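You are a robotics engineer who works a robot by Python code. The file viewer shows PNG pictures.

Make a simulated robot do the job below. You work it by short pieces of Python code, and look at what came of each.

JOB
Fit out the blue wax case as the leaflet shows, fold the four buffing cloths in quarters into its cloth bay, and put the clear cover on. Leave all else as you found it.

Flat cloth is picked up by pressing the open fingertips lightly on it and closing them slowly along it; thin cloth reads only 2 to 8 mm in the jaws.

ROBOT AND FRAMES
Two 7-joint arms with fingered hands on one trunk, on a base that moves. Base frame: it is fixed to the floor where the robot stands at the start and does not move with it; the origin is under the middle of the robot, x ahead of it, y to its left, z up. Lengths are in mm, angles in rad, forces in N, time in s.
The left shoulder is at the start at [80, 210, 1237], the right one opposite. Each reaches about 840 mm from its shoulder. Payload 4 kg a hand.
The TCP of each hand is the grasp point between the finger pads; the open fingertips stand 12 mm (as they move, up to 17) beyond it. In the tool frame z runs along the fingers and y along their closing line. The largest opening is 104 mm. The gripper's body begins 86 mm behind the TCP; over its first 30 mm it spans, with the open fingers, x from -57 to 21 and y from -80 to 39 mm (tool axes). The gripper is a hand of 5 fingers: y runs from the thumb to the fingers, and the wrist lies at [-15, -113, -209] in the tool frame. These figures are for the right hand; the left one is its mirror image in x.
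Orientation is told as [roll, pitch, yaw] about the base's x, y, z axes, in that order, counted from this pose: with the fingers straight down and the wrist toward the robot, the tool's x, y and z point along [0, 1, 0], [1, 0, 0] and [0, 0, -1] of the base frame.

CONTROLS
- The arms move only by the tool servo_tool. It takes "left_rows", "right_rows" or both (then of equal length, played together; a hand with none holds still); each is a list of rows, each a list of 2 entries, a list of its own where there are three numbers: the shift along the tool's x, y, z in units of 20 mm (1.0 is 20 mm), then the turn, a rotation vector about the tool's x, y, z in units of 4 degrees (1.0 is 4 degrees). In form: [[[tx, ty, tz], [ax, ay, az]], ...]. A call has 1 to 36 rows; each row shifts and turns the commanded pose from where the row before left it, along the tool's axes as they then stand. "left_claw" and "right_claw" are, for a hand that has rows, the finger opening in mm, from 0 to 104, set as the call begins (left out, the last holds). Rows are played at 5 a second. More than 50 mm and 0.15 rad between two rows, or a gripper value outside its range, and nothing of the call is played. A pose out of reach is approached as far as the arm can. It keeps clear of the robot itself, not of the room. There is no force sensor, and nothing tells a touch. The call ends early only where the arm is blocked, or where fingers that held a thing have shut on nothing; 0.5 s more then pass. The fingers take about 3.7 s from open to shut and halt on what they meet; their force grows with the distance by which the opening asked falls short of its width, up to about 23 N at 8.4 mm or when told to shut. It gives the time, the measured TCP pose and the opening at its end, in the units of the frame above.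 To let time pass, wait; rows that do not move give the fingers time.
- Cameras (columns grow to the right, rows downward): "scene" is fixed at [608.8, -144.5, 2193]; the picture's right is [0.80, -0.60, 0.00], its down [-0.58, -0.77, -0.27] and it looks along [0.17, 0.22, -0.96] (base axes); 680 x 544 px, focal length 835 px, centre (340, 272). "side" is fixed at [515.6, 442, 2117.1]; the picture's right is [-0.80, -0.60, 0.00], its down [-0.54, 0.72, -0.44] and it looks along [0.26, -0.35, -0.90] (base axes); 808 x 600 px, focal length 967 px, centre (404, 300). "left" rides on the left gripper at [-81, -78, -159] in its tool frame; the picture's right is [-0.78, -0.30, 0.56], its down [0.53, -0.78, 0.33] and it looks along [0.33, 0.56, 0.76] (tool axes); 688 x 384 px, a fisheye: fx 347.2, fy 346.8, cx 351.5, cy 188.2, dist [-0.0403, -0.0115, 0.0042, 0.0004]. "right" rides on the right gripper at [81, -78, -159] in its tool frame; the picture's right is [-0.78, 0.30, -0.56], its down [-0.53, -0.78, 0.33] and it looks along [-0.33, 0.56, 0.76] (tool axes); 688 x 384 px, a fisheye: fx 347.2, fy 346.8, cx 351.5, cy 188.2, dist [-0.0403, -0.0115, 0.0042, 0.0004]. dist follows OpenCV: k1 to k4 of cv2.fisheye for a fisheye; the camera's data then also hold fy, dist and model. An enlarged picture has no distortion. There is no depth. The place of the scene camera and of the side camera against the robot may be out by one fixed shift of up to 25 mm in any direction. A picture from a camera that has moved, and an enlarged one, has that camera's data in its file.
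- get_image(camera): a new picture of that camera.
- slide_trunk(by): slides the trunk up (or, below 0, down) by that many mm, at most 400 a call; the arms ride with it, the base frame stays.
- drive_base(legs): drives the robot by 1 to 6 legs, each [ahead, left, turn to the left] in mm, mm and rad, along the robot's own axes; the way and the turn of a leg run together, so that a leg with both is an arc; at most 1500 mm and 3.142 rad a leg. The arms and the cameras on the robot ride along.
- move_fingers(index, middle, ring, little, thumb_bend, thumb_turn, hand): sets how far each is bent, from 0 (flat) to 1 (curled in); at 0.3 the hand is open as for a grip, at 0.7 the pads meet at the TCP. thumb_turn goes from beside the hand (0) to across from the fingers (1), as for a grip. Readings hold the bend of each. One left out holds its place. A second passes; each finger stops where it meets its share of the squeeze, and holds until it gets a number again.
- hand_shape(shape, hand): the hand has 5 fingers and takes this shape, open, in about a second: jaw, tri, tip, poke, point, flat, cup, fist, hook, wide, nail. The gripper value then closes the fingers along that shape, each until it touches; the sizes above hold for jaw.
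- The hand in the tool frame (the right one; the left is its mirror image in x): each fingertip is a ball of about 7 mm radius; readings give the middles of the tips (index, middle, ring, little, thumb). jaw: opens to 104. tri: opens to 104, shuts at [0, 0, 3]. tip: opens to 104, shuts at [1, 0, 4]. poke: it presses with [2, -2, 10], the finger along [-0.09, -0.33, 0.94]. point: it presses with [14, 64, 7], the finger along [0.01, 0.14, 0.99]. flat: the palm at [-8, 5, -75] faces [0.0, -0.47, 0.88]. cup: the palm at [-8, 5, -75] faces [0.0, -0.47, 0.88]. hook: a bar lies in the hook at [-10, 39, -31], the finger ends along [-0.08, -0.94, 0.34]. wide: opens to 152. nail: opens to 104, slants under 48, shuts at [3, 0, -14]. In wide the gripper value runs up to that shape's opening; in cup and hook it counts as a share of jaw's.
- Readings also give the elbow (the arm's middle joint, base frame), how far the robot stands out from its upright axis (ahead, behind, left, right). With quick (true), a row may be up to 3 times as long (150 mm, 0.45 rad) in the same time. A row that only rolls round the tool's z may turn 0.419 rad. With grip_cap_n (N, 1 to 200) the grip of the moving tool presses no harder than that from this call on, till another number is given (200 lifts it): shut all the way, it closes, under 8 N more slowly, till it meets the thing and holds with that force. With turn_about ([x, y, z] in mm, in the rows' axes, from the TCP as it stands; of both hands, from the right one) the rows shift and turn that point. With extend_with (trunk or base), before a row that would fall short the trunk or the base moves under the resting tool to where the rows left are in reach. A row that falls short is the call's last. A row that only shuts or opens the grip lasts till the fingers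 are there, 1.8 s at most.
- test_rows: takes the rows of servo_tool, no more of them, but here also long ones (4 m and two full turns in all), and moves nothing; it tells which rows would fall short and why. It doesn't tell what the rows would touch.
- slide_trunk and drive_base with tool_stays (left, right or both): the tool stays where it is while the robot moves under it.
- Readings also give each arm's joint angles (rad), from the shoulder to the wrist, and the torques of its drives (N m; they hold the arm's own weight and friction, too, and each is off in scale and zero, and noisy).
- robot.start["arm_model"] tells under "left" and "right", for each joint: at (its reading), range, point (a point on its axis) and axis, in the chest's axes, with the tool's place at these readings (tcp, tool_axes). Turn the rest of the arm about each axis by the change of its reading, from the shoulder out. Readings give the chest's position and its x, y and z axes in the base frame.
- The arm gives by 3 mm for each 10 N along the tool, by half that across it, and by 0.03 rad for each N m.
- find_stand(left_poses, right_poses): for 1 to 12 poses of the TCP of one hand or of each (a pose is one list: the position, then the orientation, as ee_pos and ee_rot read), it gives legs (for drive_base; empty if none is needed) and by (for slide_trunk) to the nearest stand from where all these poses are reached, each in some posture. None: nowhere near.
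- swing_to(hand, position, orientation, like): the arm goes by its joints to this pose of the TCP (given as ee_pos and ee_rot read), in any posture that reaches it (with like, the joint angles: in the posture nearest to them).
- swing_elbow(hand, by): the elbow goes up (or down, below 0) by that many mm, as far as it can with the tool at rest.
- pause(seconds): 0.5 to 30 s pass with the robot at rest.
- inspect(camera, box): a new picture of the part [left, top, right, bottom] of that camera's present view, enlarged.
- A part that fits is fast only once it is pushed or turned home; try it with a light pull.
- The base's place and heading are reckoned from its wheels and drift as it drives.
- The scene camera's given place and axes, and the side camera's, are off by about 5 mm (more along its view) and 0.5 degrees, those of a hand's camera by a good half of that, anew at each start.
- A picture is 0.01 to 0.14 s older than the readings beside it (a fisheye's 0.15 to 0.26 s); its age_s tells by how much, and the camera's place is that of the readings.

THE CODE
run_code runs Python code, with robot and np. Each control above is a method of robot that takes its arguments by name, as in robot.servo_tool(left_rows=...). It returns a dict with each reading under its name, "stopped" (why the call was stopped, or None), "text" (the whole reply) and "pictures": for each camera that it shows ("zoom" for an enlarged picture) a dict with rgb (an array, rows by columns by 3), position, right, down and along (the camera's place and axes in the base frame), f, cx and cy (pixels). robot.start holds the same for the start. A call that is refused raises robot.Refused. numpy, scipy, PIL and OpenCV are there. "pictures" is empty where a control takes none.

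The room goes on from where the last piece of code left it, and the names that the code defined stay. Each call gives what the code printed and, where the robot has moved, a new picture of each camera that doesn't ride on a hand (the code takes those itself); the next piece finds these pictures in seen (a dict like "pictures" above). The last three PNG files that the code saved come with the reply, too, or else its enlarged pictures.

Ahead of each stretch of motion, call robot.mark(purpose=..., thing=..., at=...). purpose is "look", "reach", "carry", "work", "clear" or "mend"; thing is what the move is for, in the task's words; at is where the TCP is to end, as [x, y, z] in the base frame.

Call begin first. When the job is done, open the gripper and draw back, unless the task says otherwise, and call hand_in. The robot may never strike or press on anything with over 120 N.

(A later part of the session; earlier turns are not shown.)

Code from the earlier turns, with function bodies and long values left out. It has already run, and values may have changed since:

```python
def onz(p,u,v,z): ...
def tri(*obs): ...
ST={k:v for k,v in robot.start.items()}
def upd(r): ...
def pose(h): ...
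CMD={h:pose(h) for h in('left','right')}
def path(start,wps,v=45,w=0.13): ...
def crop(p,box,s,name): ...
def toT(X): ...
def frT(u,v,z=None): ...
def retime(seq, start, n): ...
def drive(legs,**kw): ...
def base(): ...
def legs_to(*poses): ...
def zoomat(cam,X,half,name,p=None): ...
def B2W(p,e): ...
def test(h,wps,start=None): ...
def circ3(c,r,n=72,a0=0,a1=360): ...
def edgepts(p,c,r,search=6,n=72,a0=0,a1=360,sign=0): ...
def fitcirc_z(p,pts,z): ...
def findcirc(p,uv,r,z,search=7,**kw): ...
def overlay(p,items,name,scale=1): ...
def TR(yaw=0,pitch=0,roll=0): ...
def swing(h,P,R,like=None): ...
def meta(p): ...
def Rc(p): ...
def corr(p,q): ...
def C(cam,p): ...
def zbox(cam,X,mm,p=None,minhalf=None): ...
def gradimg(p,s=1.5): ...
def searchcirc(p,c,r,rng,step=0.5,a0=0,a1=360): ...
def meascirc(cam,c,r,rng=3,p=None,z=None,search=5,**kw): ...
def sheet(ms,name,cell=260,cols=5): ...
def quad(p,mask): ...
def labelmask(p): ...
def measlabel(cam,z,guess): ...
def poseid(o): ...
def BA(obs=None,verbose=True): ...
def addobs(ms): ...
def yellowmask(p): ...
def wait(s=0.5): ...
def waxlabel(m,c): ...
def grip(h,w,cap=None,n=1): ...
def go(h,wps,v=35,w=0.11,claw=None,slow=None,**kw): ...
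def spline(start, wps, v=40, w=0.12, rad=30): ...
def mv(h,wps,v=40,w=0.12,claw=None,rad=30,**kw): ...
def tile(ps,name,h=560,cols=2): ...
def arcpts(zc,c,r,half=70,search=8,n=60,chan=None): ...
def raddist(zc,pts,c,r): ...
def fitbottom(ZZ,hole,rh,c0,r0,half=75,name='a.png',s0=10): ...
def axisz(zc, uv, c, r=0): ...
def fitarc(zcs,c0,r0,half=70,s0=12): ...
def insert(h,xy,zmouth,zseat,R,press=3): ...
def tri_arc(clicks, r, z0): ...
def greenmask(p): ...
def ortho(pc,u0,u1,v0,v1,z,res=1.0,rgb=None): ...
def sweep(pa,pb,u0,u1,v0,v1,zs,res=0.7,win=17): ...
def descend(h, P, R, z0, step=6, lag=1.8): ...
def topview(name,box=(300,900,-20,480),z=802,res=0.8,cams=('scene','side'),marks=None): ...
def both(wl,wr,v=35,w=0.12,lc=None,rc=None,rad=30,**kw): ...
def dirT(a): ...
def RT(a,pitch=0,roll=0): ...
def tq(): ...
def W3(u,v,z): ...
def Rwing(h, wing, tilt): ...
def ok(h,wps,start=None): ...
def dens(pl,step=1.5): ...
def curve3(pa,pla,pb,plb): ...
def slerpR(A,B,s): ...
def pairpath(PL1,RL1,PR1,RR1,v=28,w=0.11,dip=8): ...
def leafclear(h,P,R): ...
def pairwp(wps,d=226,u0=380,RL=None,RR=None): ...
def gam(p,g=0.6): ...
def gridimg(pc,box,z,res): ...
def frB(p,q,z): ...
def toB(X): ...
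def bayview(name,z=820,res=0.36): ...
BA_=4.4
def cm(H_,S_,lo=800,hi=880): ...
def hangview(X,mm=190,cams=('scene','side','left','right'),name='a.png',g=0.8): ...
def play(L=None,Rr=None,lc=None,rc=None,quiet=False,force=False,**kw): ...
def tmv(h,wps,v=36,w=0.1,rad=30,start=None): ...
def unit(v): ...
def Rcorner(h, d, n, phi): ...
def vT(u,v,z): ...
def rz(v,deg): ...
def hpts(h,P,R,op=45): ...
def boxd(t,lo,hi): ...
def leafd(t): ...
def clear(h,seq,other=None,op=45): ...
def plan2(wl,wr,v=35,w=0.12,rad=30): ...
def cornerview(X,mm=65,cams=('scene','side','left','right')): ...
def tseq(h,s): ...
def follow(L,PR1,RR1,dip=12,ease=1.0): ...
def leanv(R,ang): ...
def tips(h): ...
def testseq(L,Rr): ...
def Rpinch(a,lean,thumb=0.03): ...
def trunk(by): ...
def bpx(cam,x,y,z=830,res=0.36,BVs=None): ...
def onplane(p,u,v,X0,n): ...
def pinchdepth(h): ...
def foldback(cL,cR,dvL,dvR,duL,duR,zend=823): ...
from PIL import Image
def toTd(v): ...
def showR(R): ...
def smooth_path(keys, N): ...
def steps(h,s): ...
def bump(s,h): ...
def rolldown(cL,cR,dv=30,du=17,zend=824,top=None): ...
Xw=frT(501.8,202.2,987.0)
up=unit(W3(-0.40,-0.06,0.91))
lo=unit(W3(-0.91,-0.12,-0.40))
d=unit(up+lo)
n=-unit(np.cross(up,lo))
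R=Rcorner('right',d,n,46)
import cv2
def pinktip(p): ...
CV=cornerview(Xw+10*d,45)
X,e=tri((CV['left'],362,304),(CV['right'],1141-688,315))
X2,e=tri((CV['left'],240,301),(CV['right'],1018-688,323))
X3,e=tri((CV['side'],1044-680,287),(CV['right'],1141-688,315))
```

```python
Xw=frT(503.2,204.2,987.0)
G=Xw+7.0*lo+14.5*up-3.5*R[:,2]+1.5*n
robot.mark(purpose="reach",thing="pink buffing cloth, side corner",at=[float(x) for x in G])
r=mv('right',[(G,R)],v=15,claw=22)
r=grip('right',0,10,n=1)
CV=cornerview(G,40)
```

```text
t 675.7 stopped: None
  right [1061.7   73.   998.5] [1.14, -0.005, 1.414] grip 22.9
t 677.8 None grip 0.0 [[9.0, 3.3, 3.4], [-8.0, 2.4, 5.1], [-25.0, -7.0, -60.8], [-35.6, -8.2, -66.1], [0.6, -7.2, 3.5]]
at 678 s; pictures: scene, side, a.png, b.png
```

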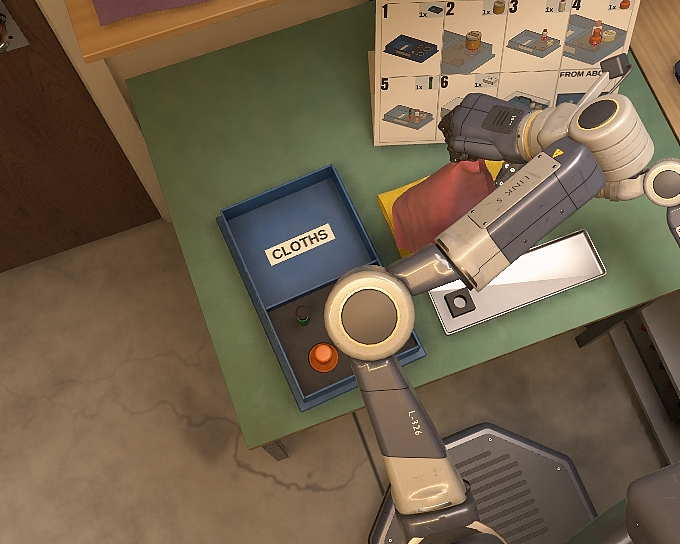

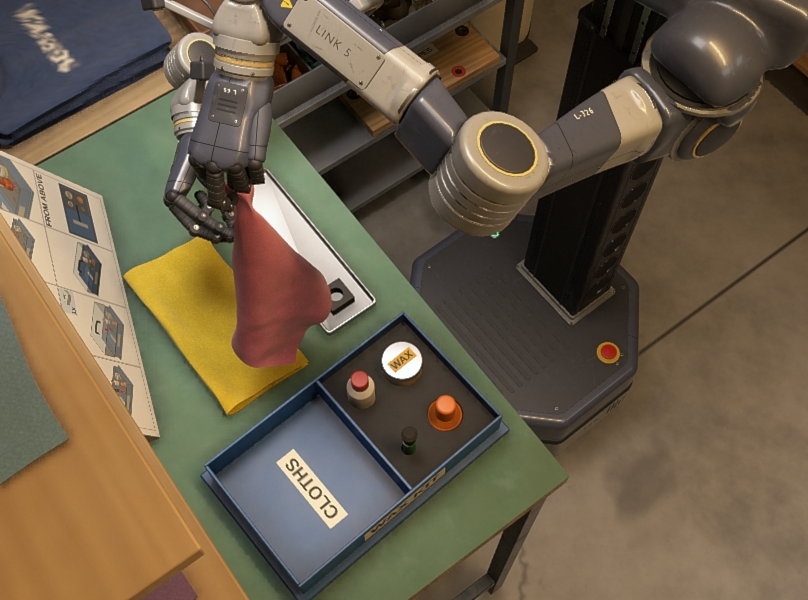

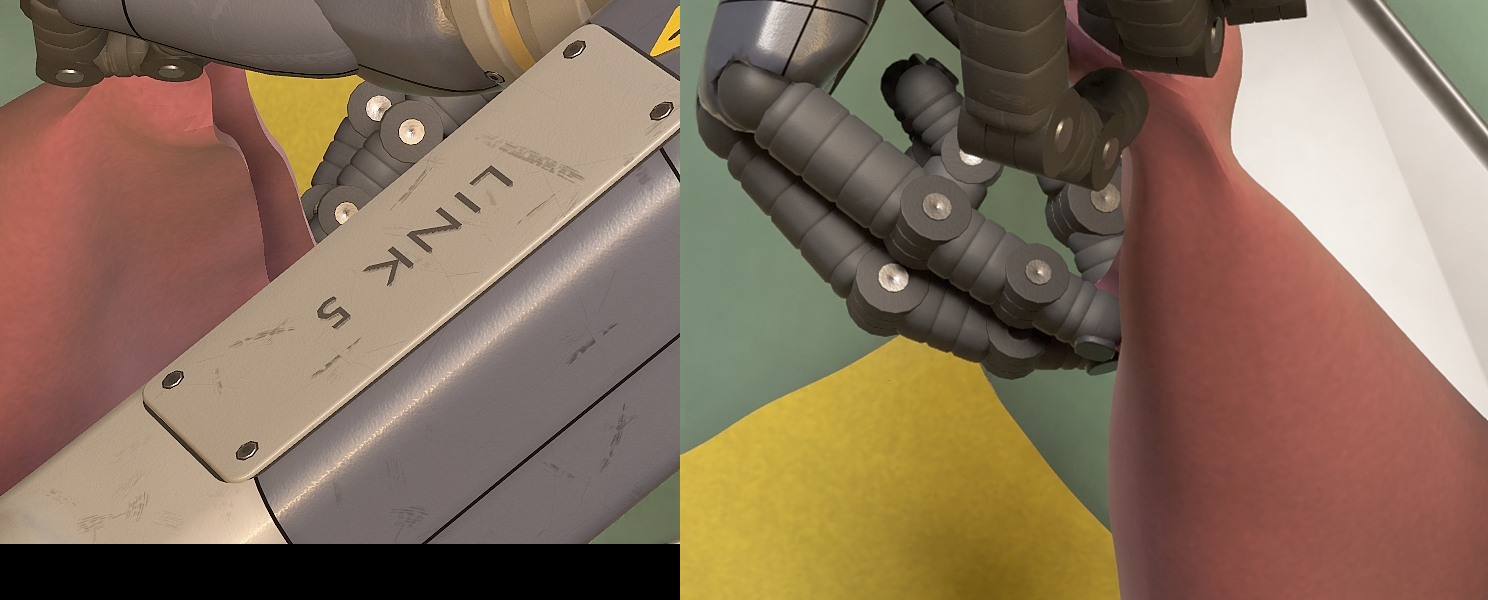

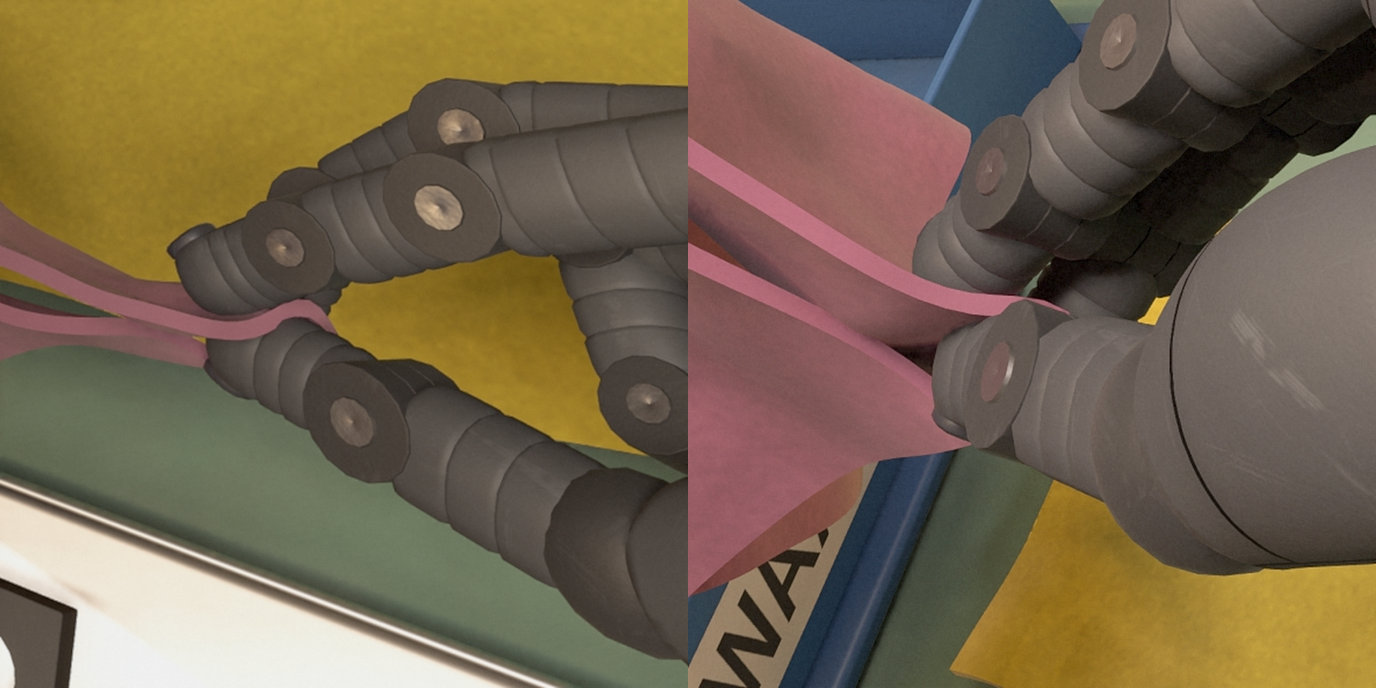

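```python
PL0,RL0=CMD['left']; PR0,RR0=CMD['right']
print(np.linalg.norm(PL0-PR0), toT(PR0))
N=32
L=smooth_path([(0,PL0,RL0),(0.3,frT(428,205,1190),RT(105,-0.1)),(0.62,frT(490,190,1130),Rwing('left',172,15)),(1,frT(615,182,1035),Rwing('left',165,35))],N)
Rr=smooth_path([(0,PR0,RR0),(0.3,frT(602,198,1065),Rwing('right',370,38)),(0.62,frT(702,188,1160),Rwing('right',395,2)),(1,frT(738,180,1216),Rwing('right',440,-30))],N)
print([int(np.linalg.norm(a[0]-b[0])) for a,b in zip(L,Rr)])
okk=testseq(L,Rr)
print(steps('left',L),steps('right',Rr),okk,clear('left',L,Rr),clear('right',Rr))
```

```text
227.48015963554394 [493.96 204.39 998.93]
[226, 224, 223, 221, 220, 218, 216, 215, 214, 214, 214, 214, 213, 213, 213, 213, 214, 214, 214, 213, 212, 211, 211, 211, 212, 212, 213, 214, 215, 216, 217, 218]
(np.float64(13.2), np.float64(0.063)) (np.float64(18.3), np.float64(0.096)) True {'hand': 91} {}
at 678 s; pictures: scene, side
```

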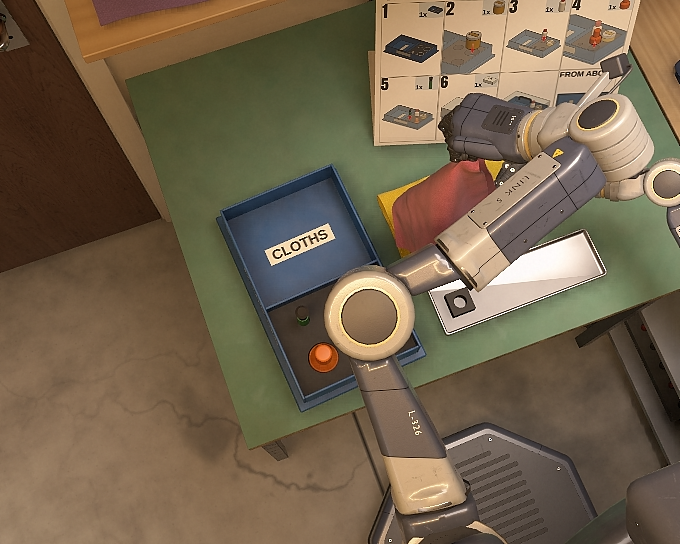

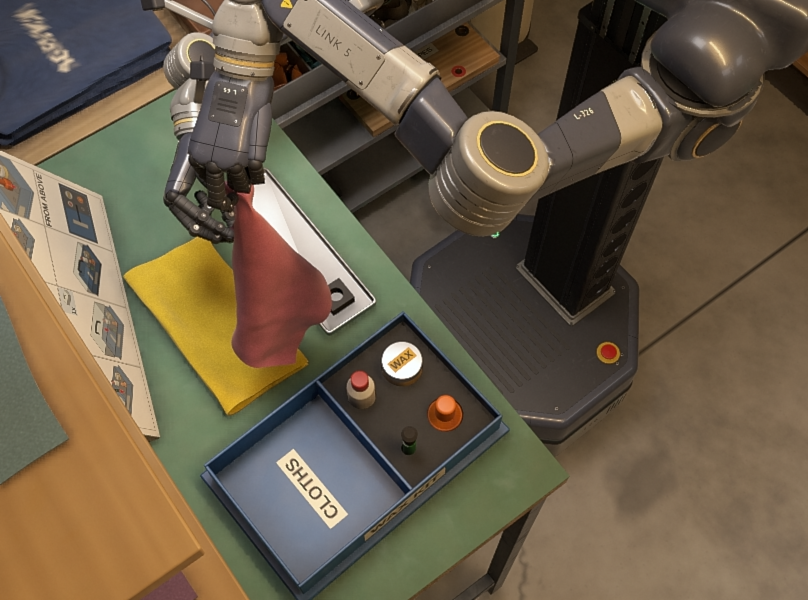

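```python
robot.mark(purpose="carry",thing="pink buffing cloth, hand over to the right",at=[float(x) for x in Rr[-1][0]])
r=play(L,Rr)
HV,ims=hangview(frT(680,185,1060),190)
Image.fromarray(np.hstack([np.pad(ims[0],((0,56),(0,0),(0,0))),ims[1]])).save('a.png');Image.fromarray(np.hstack([ims[2],ims[3]])).save('b.png')
```

```text
t 684.9 stopped: None
  left [1172.4   17.3 1035.3] [-0.609, -0.002, 1.021] grip 0.7
  right [1288.8  -19.  1214.7] [-0.52, -0.002, 2.677] grip 0.0
at 685 s; pictures: scene, side, a.png, b.png
```

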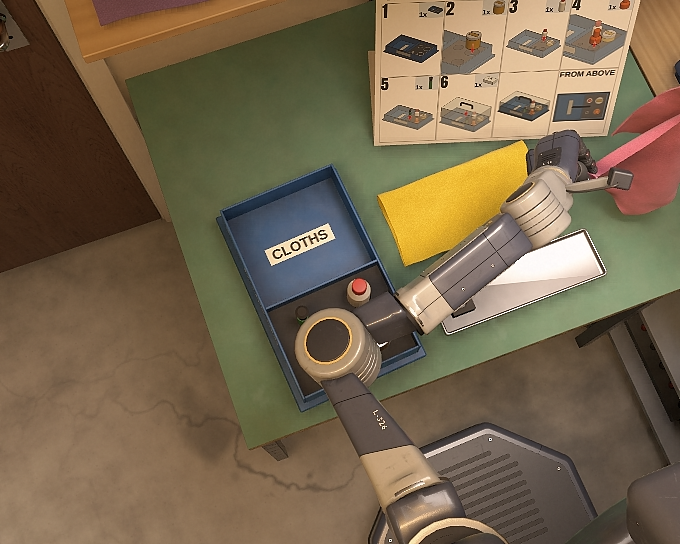

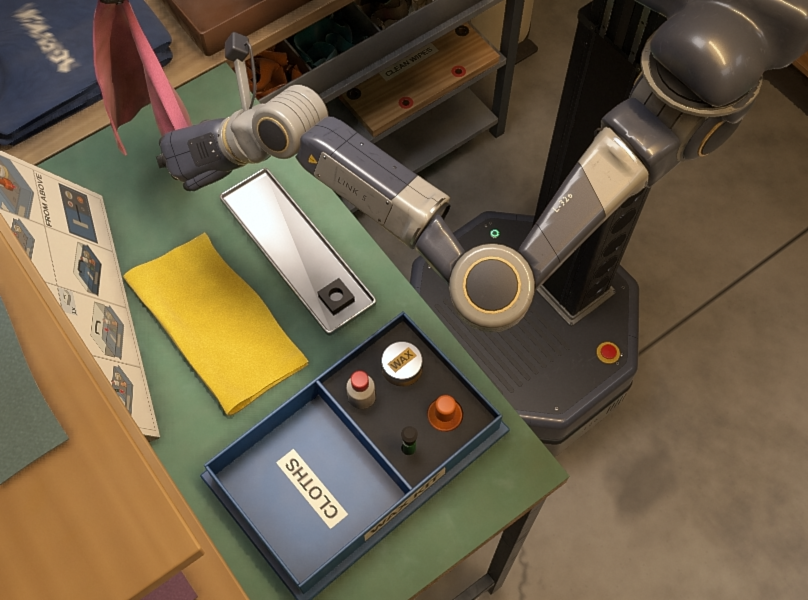

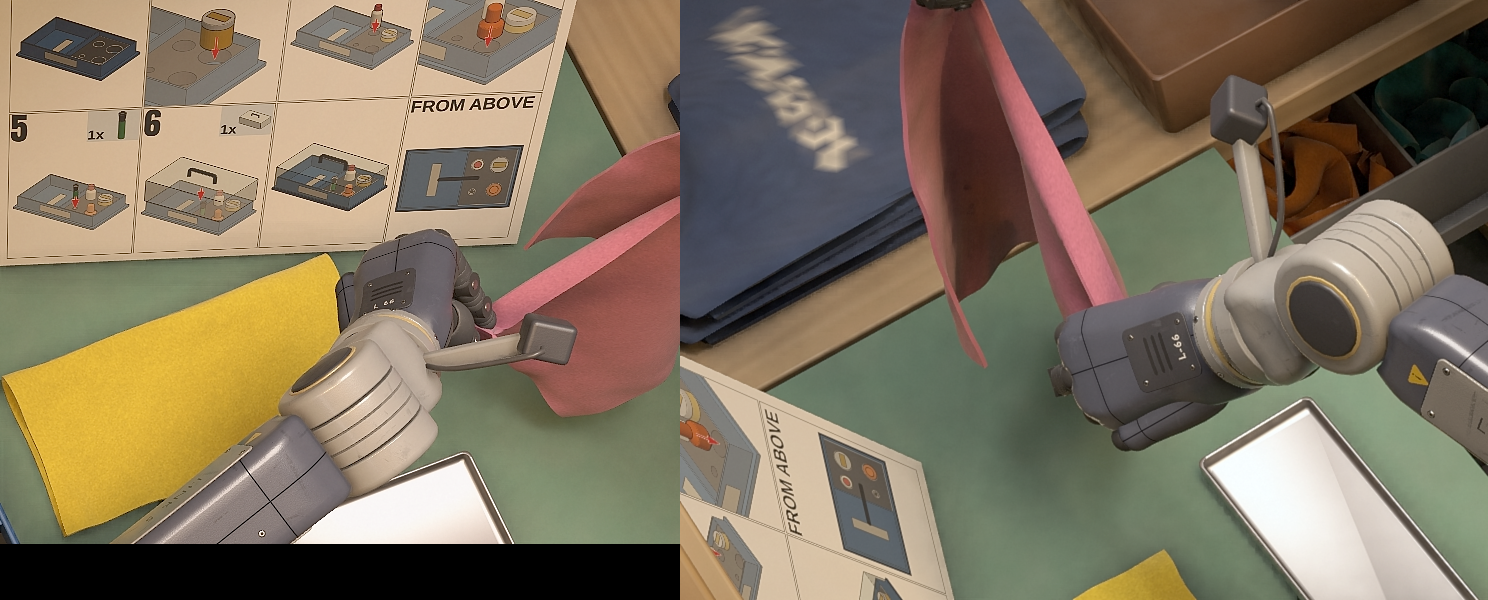

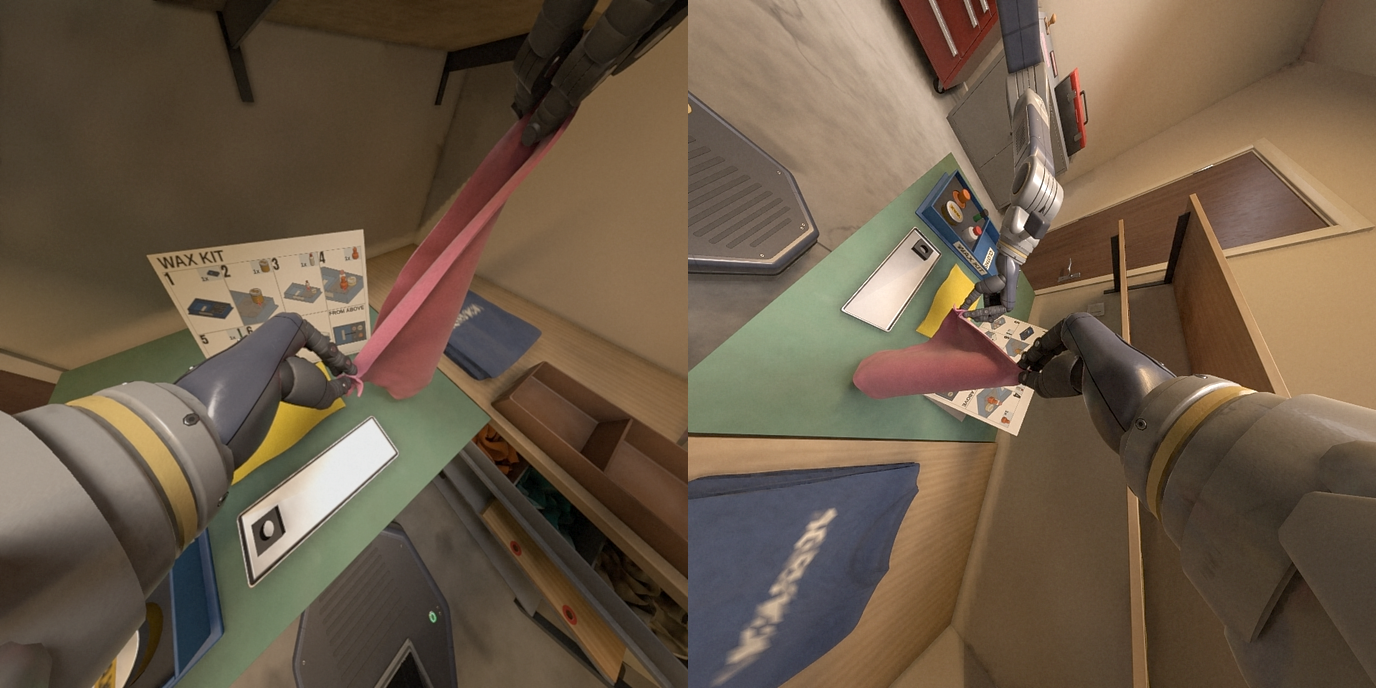

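```python
robot.mark(purpose="clear",thing="pink buffing cloth",at=[float(x) for x in CMD['left'][0]])
r=grip('left',52,n=1)
wait(0.5)
HV,ims=hangview(frT(680,185,1040),150)
Image.fromarray(np.hstack([np.pad(ims[0],((0,56),(0,0),(0,0))),ims[1]])).save('a.png');Image.fromarray(np.hstack([ims[2],ims[3]])).save('b.png')
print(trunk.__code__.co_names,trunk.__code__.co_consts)
Rp=Rpinch(1.8,0.5)
wps=[(frT(560,215,960),slerpR(CMD['left'][1],Rp,0.45)),(frT(505.5,266,865),Rp),(frT(505.5,266,813.8),Rp)]
print(tmv('left',wps))
```

```text
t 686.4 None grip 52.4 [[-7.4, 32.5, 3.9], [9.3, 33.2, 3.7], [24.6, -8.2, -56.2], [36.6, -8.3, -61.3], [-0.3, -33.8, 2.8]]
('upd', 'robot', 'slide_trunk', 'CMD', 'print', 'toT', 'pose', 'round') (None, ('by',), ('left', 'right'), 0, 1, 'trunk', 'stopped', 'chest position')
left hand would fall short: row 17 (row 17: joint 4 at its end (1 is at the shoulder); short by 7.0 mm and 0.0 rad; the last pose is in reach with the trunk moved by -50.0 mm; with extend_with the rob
at 688 s; pictures: scene, side, a.png, b.png
```

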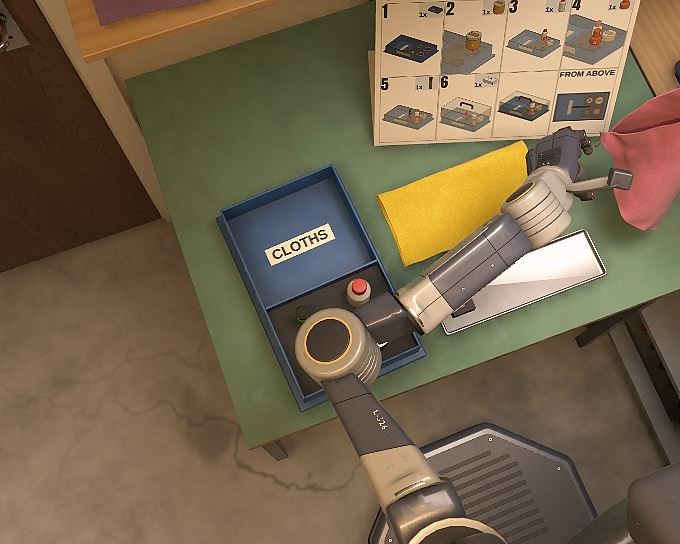

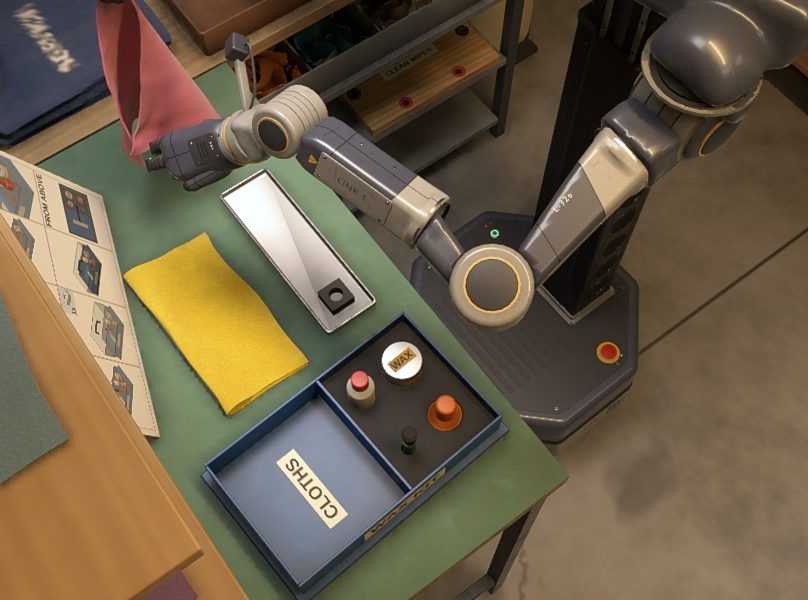

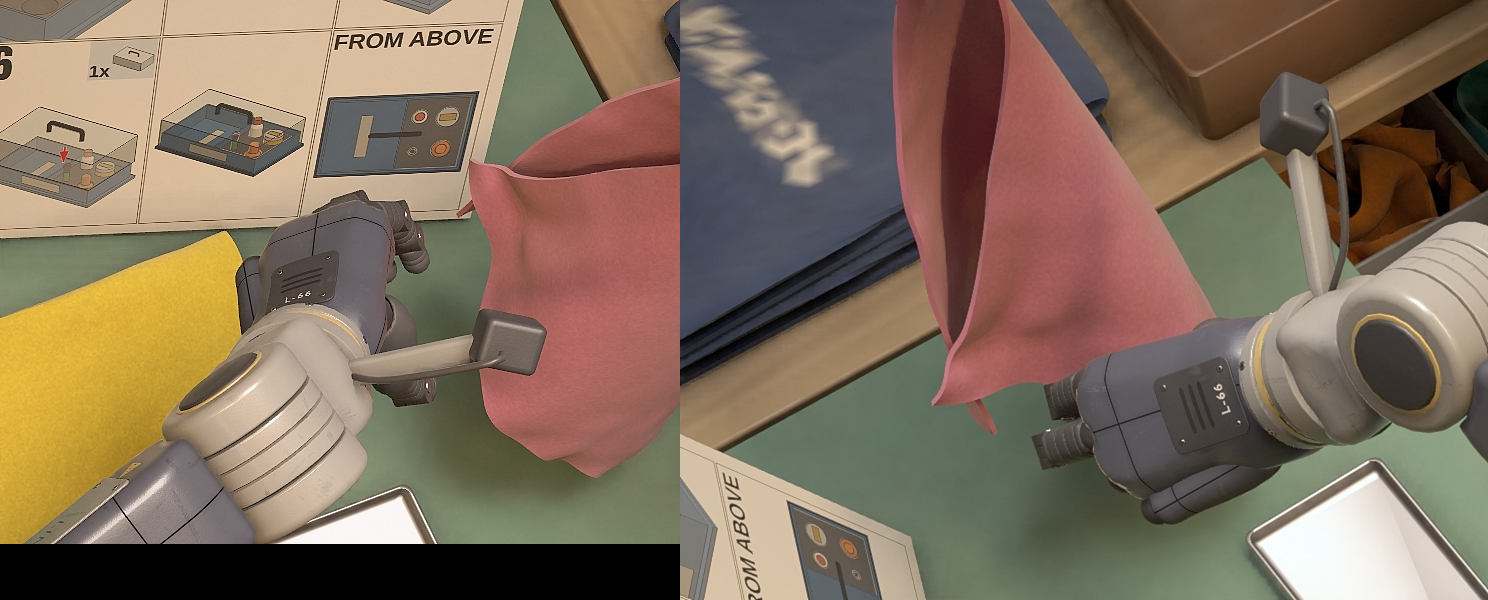

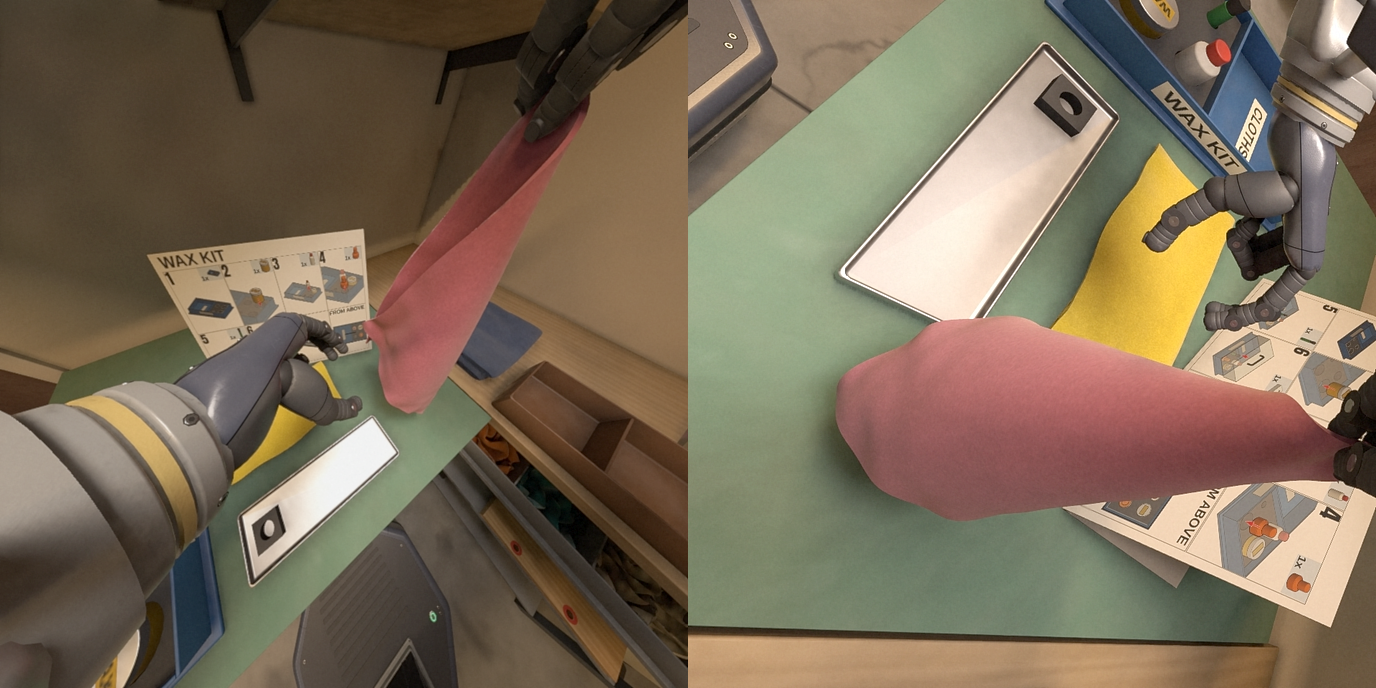

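```python
def trunk2(by,stay):
    r=robot.slide_trunk(by=by,tool_stays=stay); upd(r)
    for h in ('left','right'):
        if stay not in (h,'both'): CMD[h]=(CMD[h][0]+np.array([0,0,by]),CMD[h][1])
    print('trunk',r['stopped'],r['chest position'],[ (toT(pose(h)[0]).round(1),toT(CMD[h][0]).round(1)) for h in ('left','right')])
    return r
PCy=frT(505.5,266,813.8)
wps=[(frT(565,205,985),slerpR(CMD['left'][1],Rp,0.35)),(frT(505.5,266,890),Rp)]
s=spline(CMD['left'],wps,v=26,w=0.11,rad=30); print(tseq('left',s),clear('left',s,[CMD['right']]*len(s)))
robot.mark(purpose="reach",thing="yellow buffing cloth, middle of the strip",at=[float(x) for x in PCy])
r=play(L=s)
trunk2(-45,'right')
topview('c.png',box=(300,680,150,380),z=809,res=0.55,cams=('scene','side'))
```

```text
ok {'table': 75, 'tray': 116, 'leaf': 111, 'hand': 99}
t 695.5 stopped: None
  left [1090.9  128.8  889.6] [0.007, -0.03, -0.251] grip 52.4
trunk None [826.0, -408.9, 1192.4] [(array([504.1, 265.9, 845.4]), array([505.5, 266. , 845. ])), (array([ 736.6,  181.2, 1216.2]), array([ 738.,  180., 1216.]))]
at 697 s; pictures: scene, side, c.png
```

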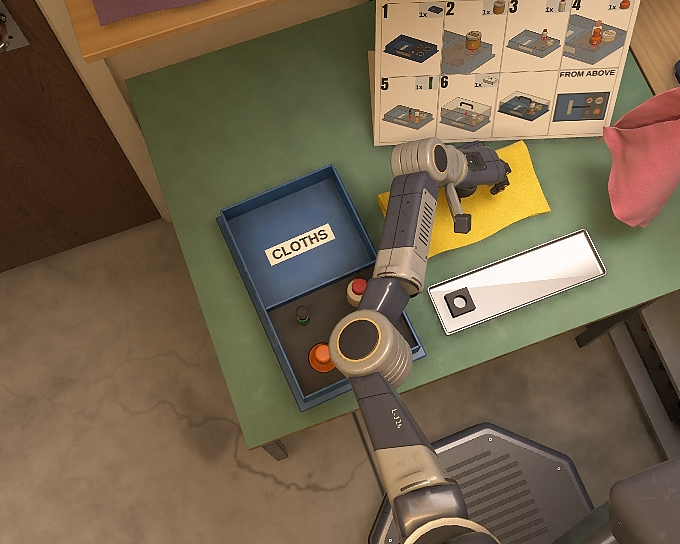

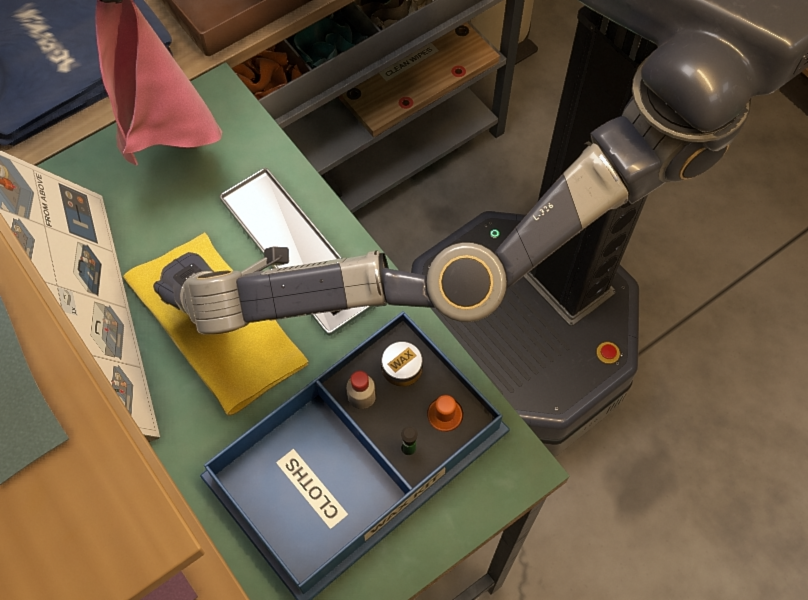

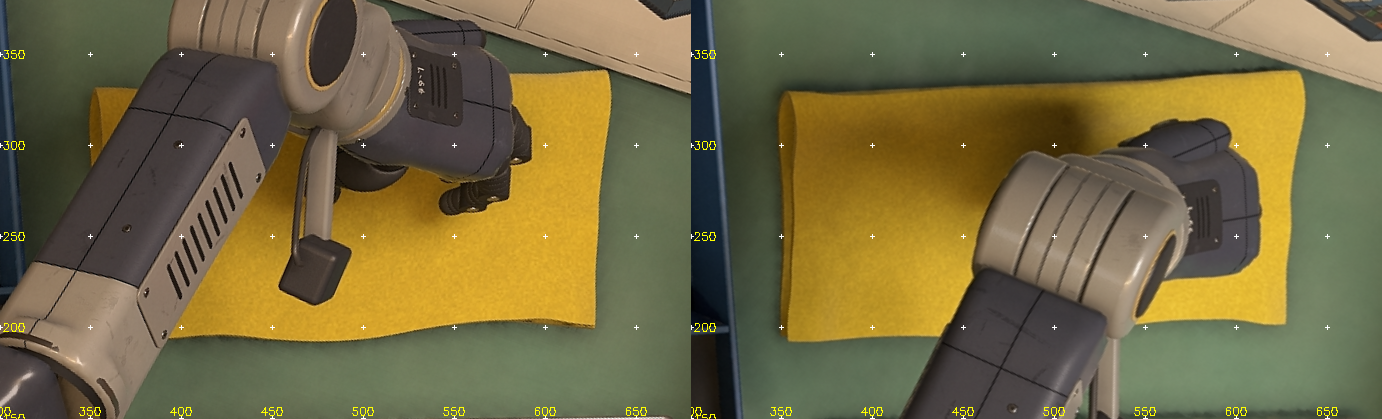

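```python
r=mv('left',[(frT(505.5,266,826),Rp),(PCy,Rp)],v=10,rad=3)
tips('left')
r=grip('left',28,23,n=1)
tips('left')
topview('c.png',box=(300,680,150,380),z=809,res=0.55,cams=('scene','side'))
pl=zbox('left',frT(505,250,815),80); Image.fromarray(pl['rgb']).save('a.png')
```

```text
t 698.6 stopped: None
  left [1090.8  128.6  815.8] [0.007, -0.028, -0.248] grip 52.6
left [504.11 265.76 815.8 ] cmd z 813.8 grip 52.6 [[537.0, 259.8, 812.8], [537.0, 276.5, 813.1], [468.6, 264.1, 811.9]]
t 699.7 None grip 21.4 [[-7.6, 13.3, 1.7], [9.3, 11.7, 1.6], [25.3, -6.7, -60.3], [35.9, -8.1, -65.7], [-2.0, -5.3, -1.9]]
left [504.44 266.07 814.1 ] cmd z 813.8 grip 21.4 [[518.1, 259.0, 812.7], [515.8, 275.8, 812.9], [499.2, 263.8, 815.8]]
at 700 s; pictures: scene, side, c.png, a.png
```

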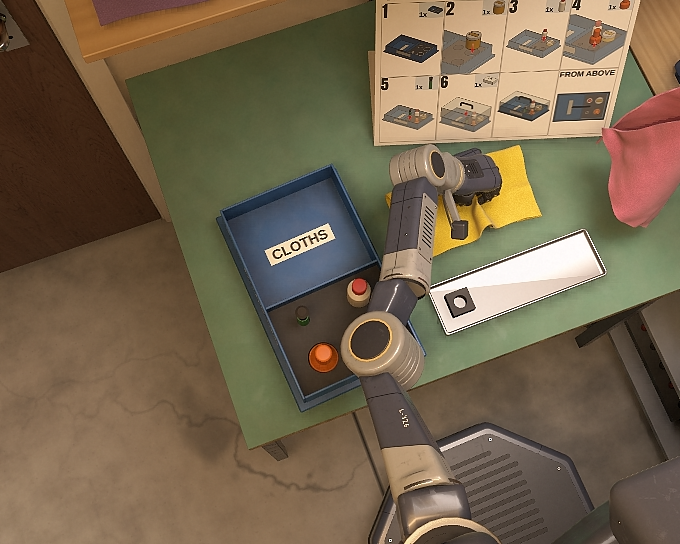

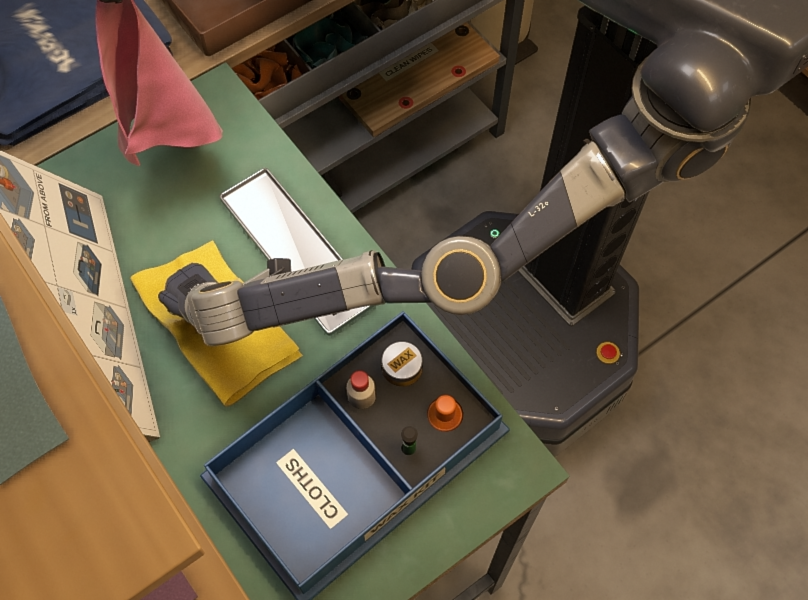

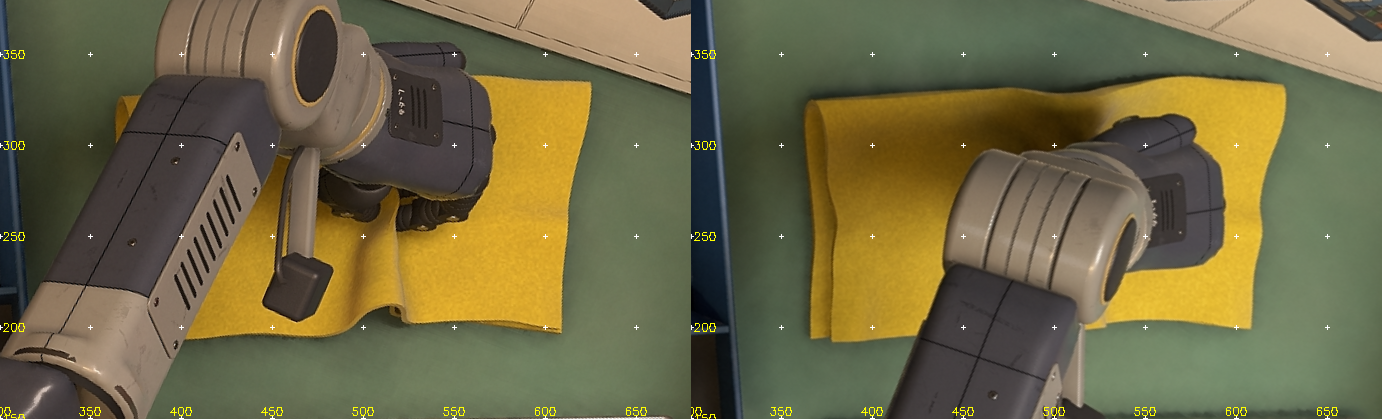

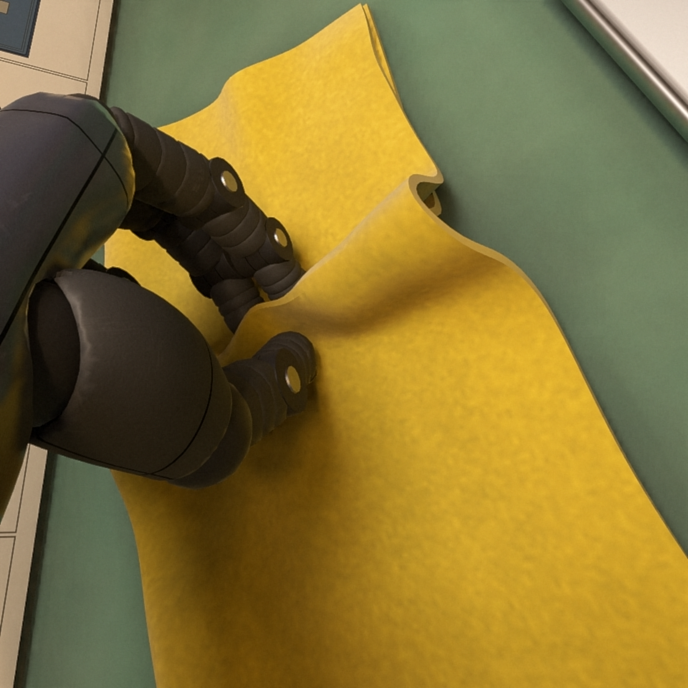

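```python
r=grip('left',0,18,n=1)
tips('left')
robot.mark(purpose="work",thing="yellow buffing cloth, second fold",at=[float(x) for x in frT(500,266,985)])
r=mv('left',[(frT(505,266,850),Rp),(frT(500,266,985),Rp)],v=17,rad=10)
wait(0.7)
tips('left')
HV,ims=hangview(frT(500,266,910),120)
Image.fromarray(np.hstack([np.pad(ims[0],((0,56),(0,0),(0,0))),ims[1]])).save('a.png');Image.fromarray(np.hstack([ims[2],ims[3]])).save('b.png')
```

```text
t 701.1 None grip 9.9 [[-7.4, 9.9, 3.5], [9.0, 7.6, 2.5], [25.5, -3.5, -64.9], [37.0, -4.8, -70.1], [-1.0, -7.2, 0.6]]
left [504.29 265.51 814.6 ] cmd z 813.8 grip 9.9 [[514.6, 258.5, 811.4], [511.6, 274.8, 812.4], [497.2, 264.2, 813.8]]
t 703.8 stopped: None
  left [1085.   130.3  984.2] [0.007, -0.03, -0.25] grip 2.7
left [498.23 265.89 983.8 ] cmd z 985.0 grip 2.7 [[507.6, 257.4, 979.8], [503.7, 276.0, 981.0], [490.7, 263.1, 981.7]]
at 705 s; pictures: scene, side, a.png, b.png
```

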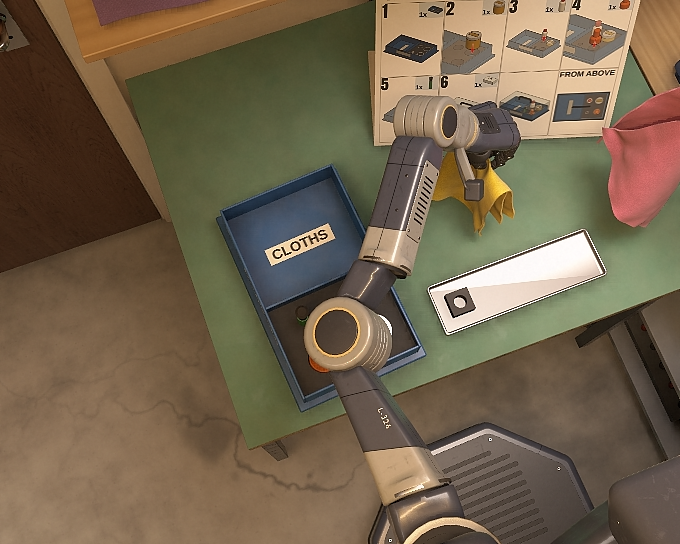

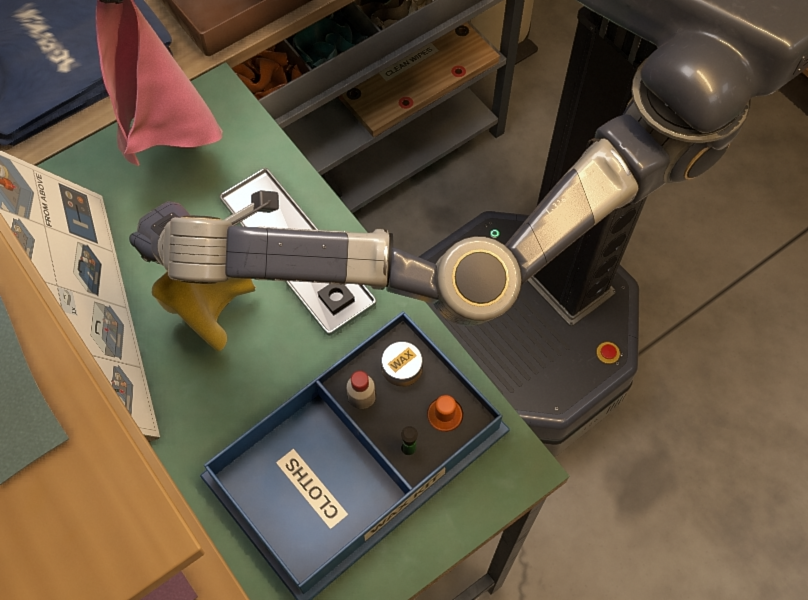

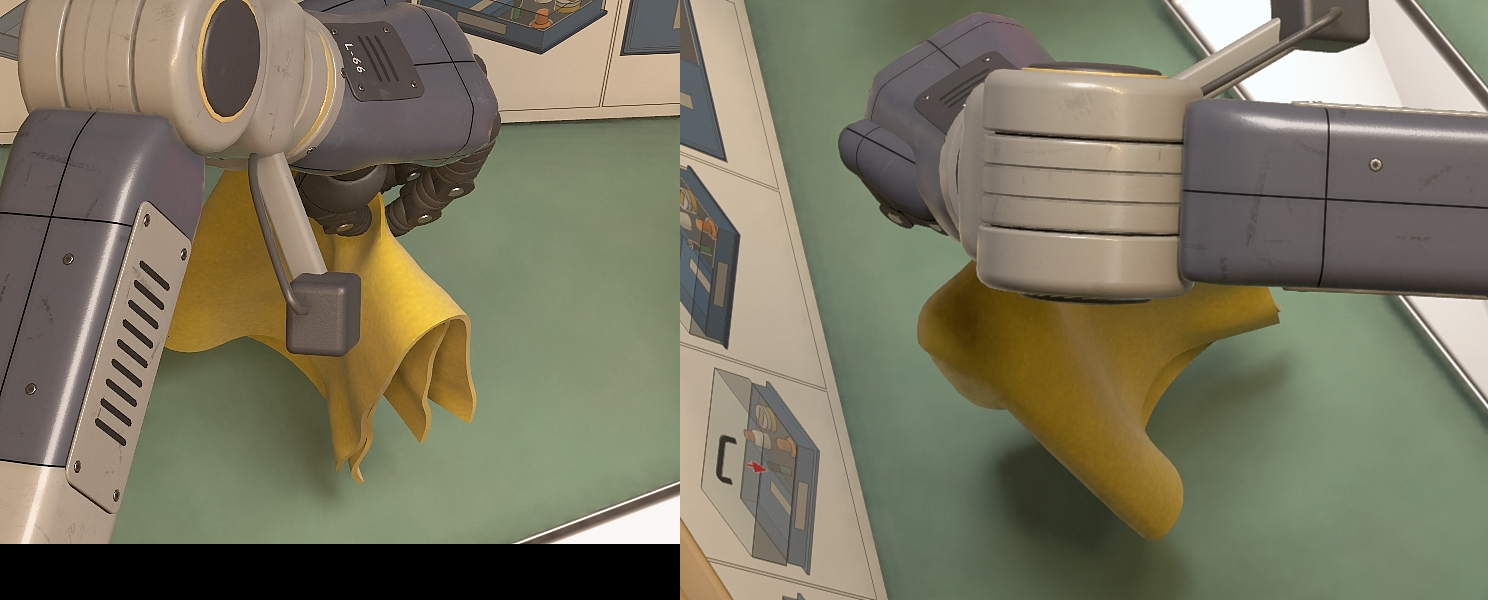

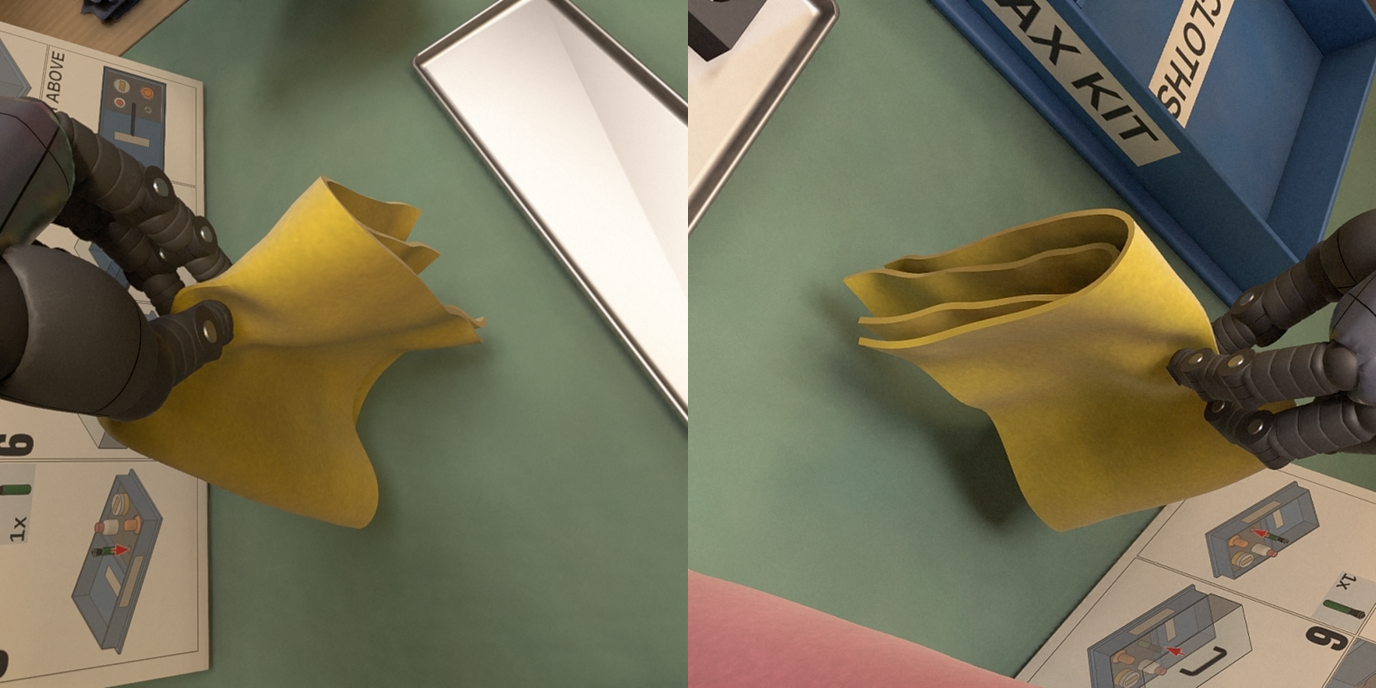

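```python
q0=6
wps=[(frB(185,q0-2,955),RT(BA_,-0.05)),(frB(105,q0,940),RT(BA_,-0.15)),(frB(40,q0,902),RT(BA_,-0.2)),(frB(-20,q0,874),RT(BA_,-0.2)),(frB(-37,q0,853),RT(BA_,-0.17))]
s=spline(CMD['left'],wps,v=19,w=0.1,rad=20); print(len(s),tseq('left',s),clear('left',s))
robot.mark(purpose="carry",thing="yellow buffing cloth, into the cloth bay",at=[float(x) for x in frB(-45,q0,831)])
r=play(L=s)
wait(0.5)
bayview('c.png',z=818)
CV=cornerview(frB(20,q0,830),110)
```

```text
22 ok {'table': 34, 'case': -8, 'parts': 89, 'shelf': 117}
t 710.8 stopped: None
  left [764.5 255.3 851.5] [0.0, -0.169, -0.209] grip 2.7
at 711 s; pictures: scene, side, c.png, a.png, b.png
```

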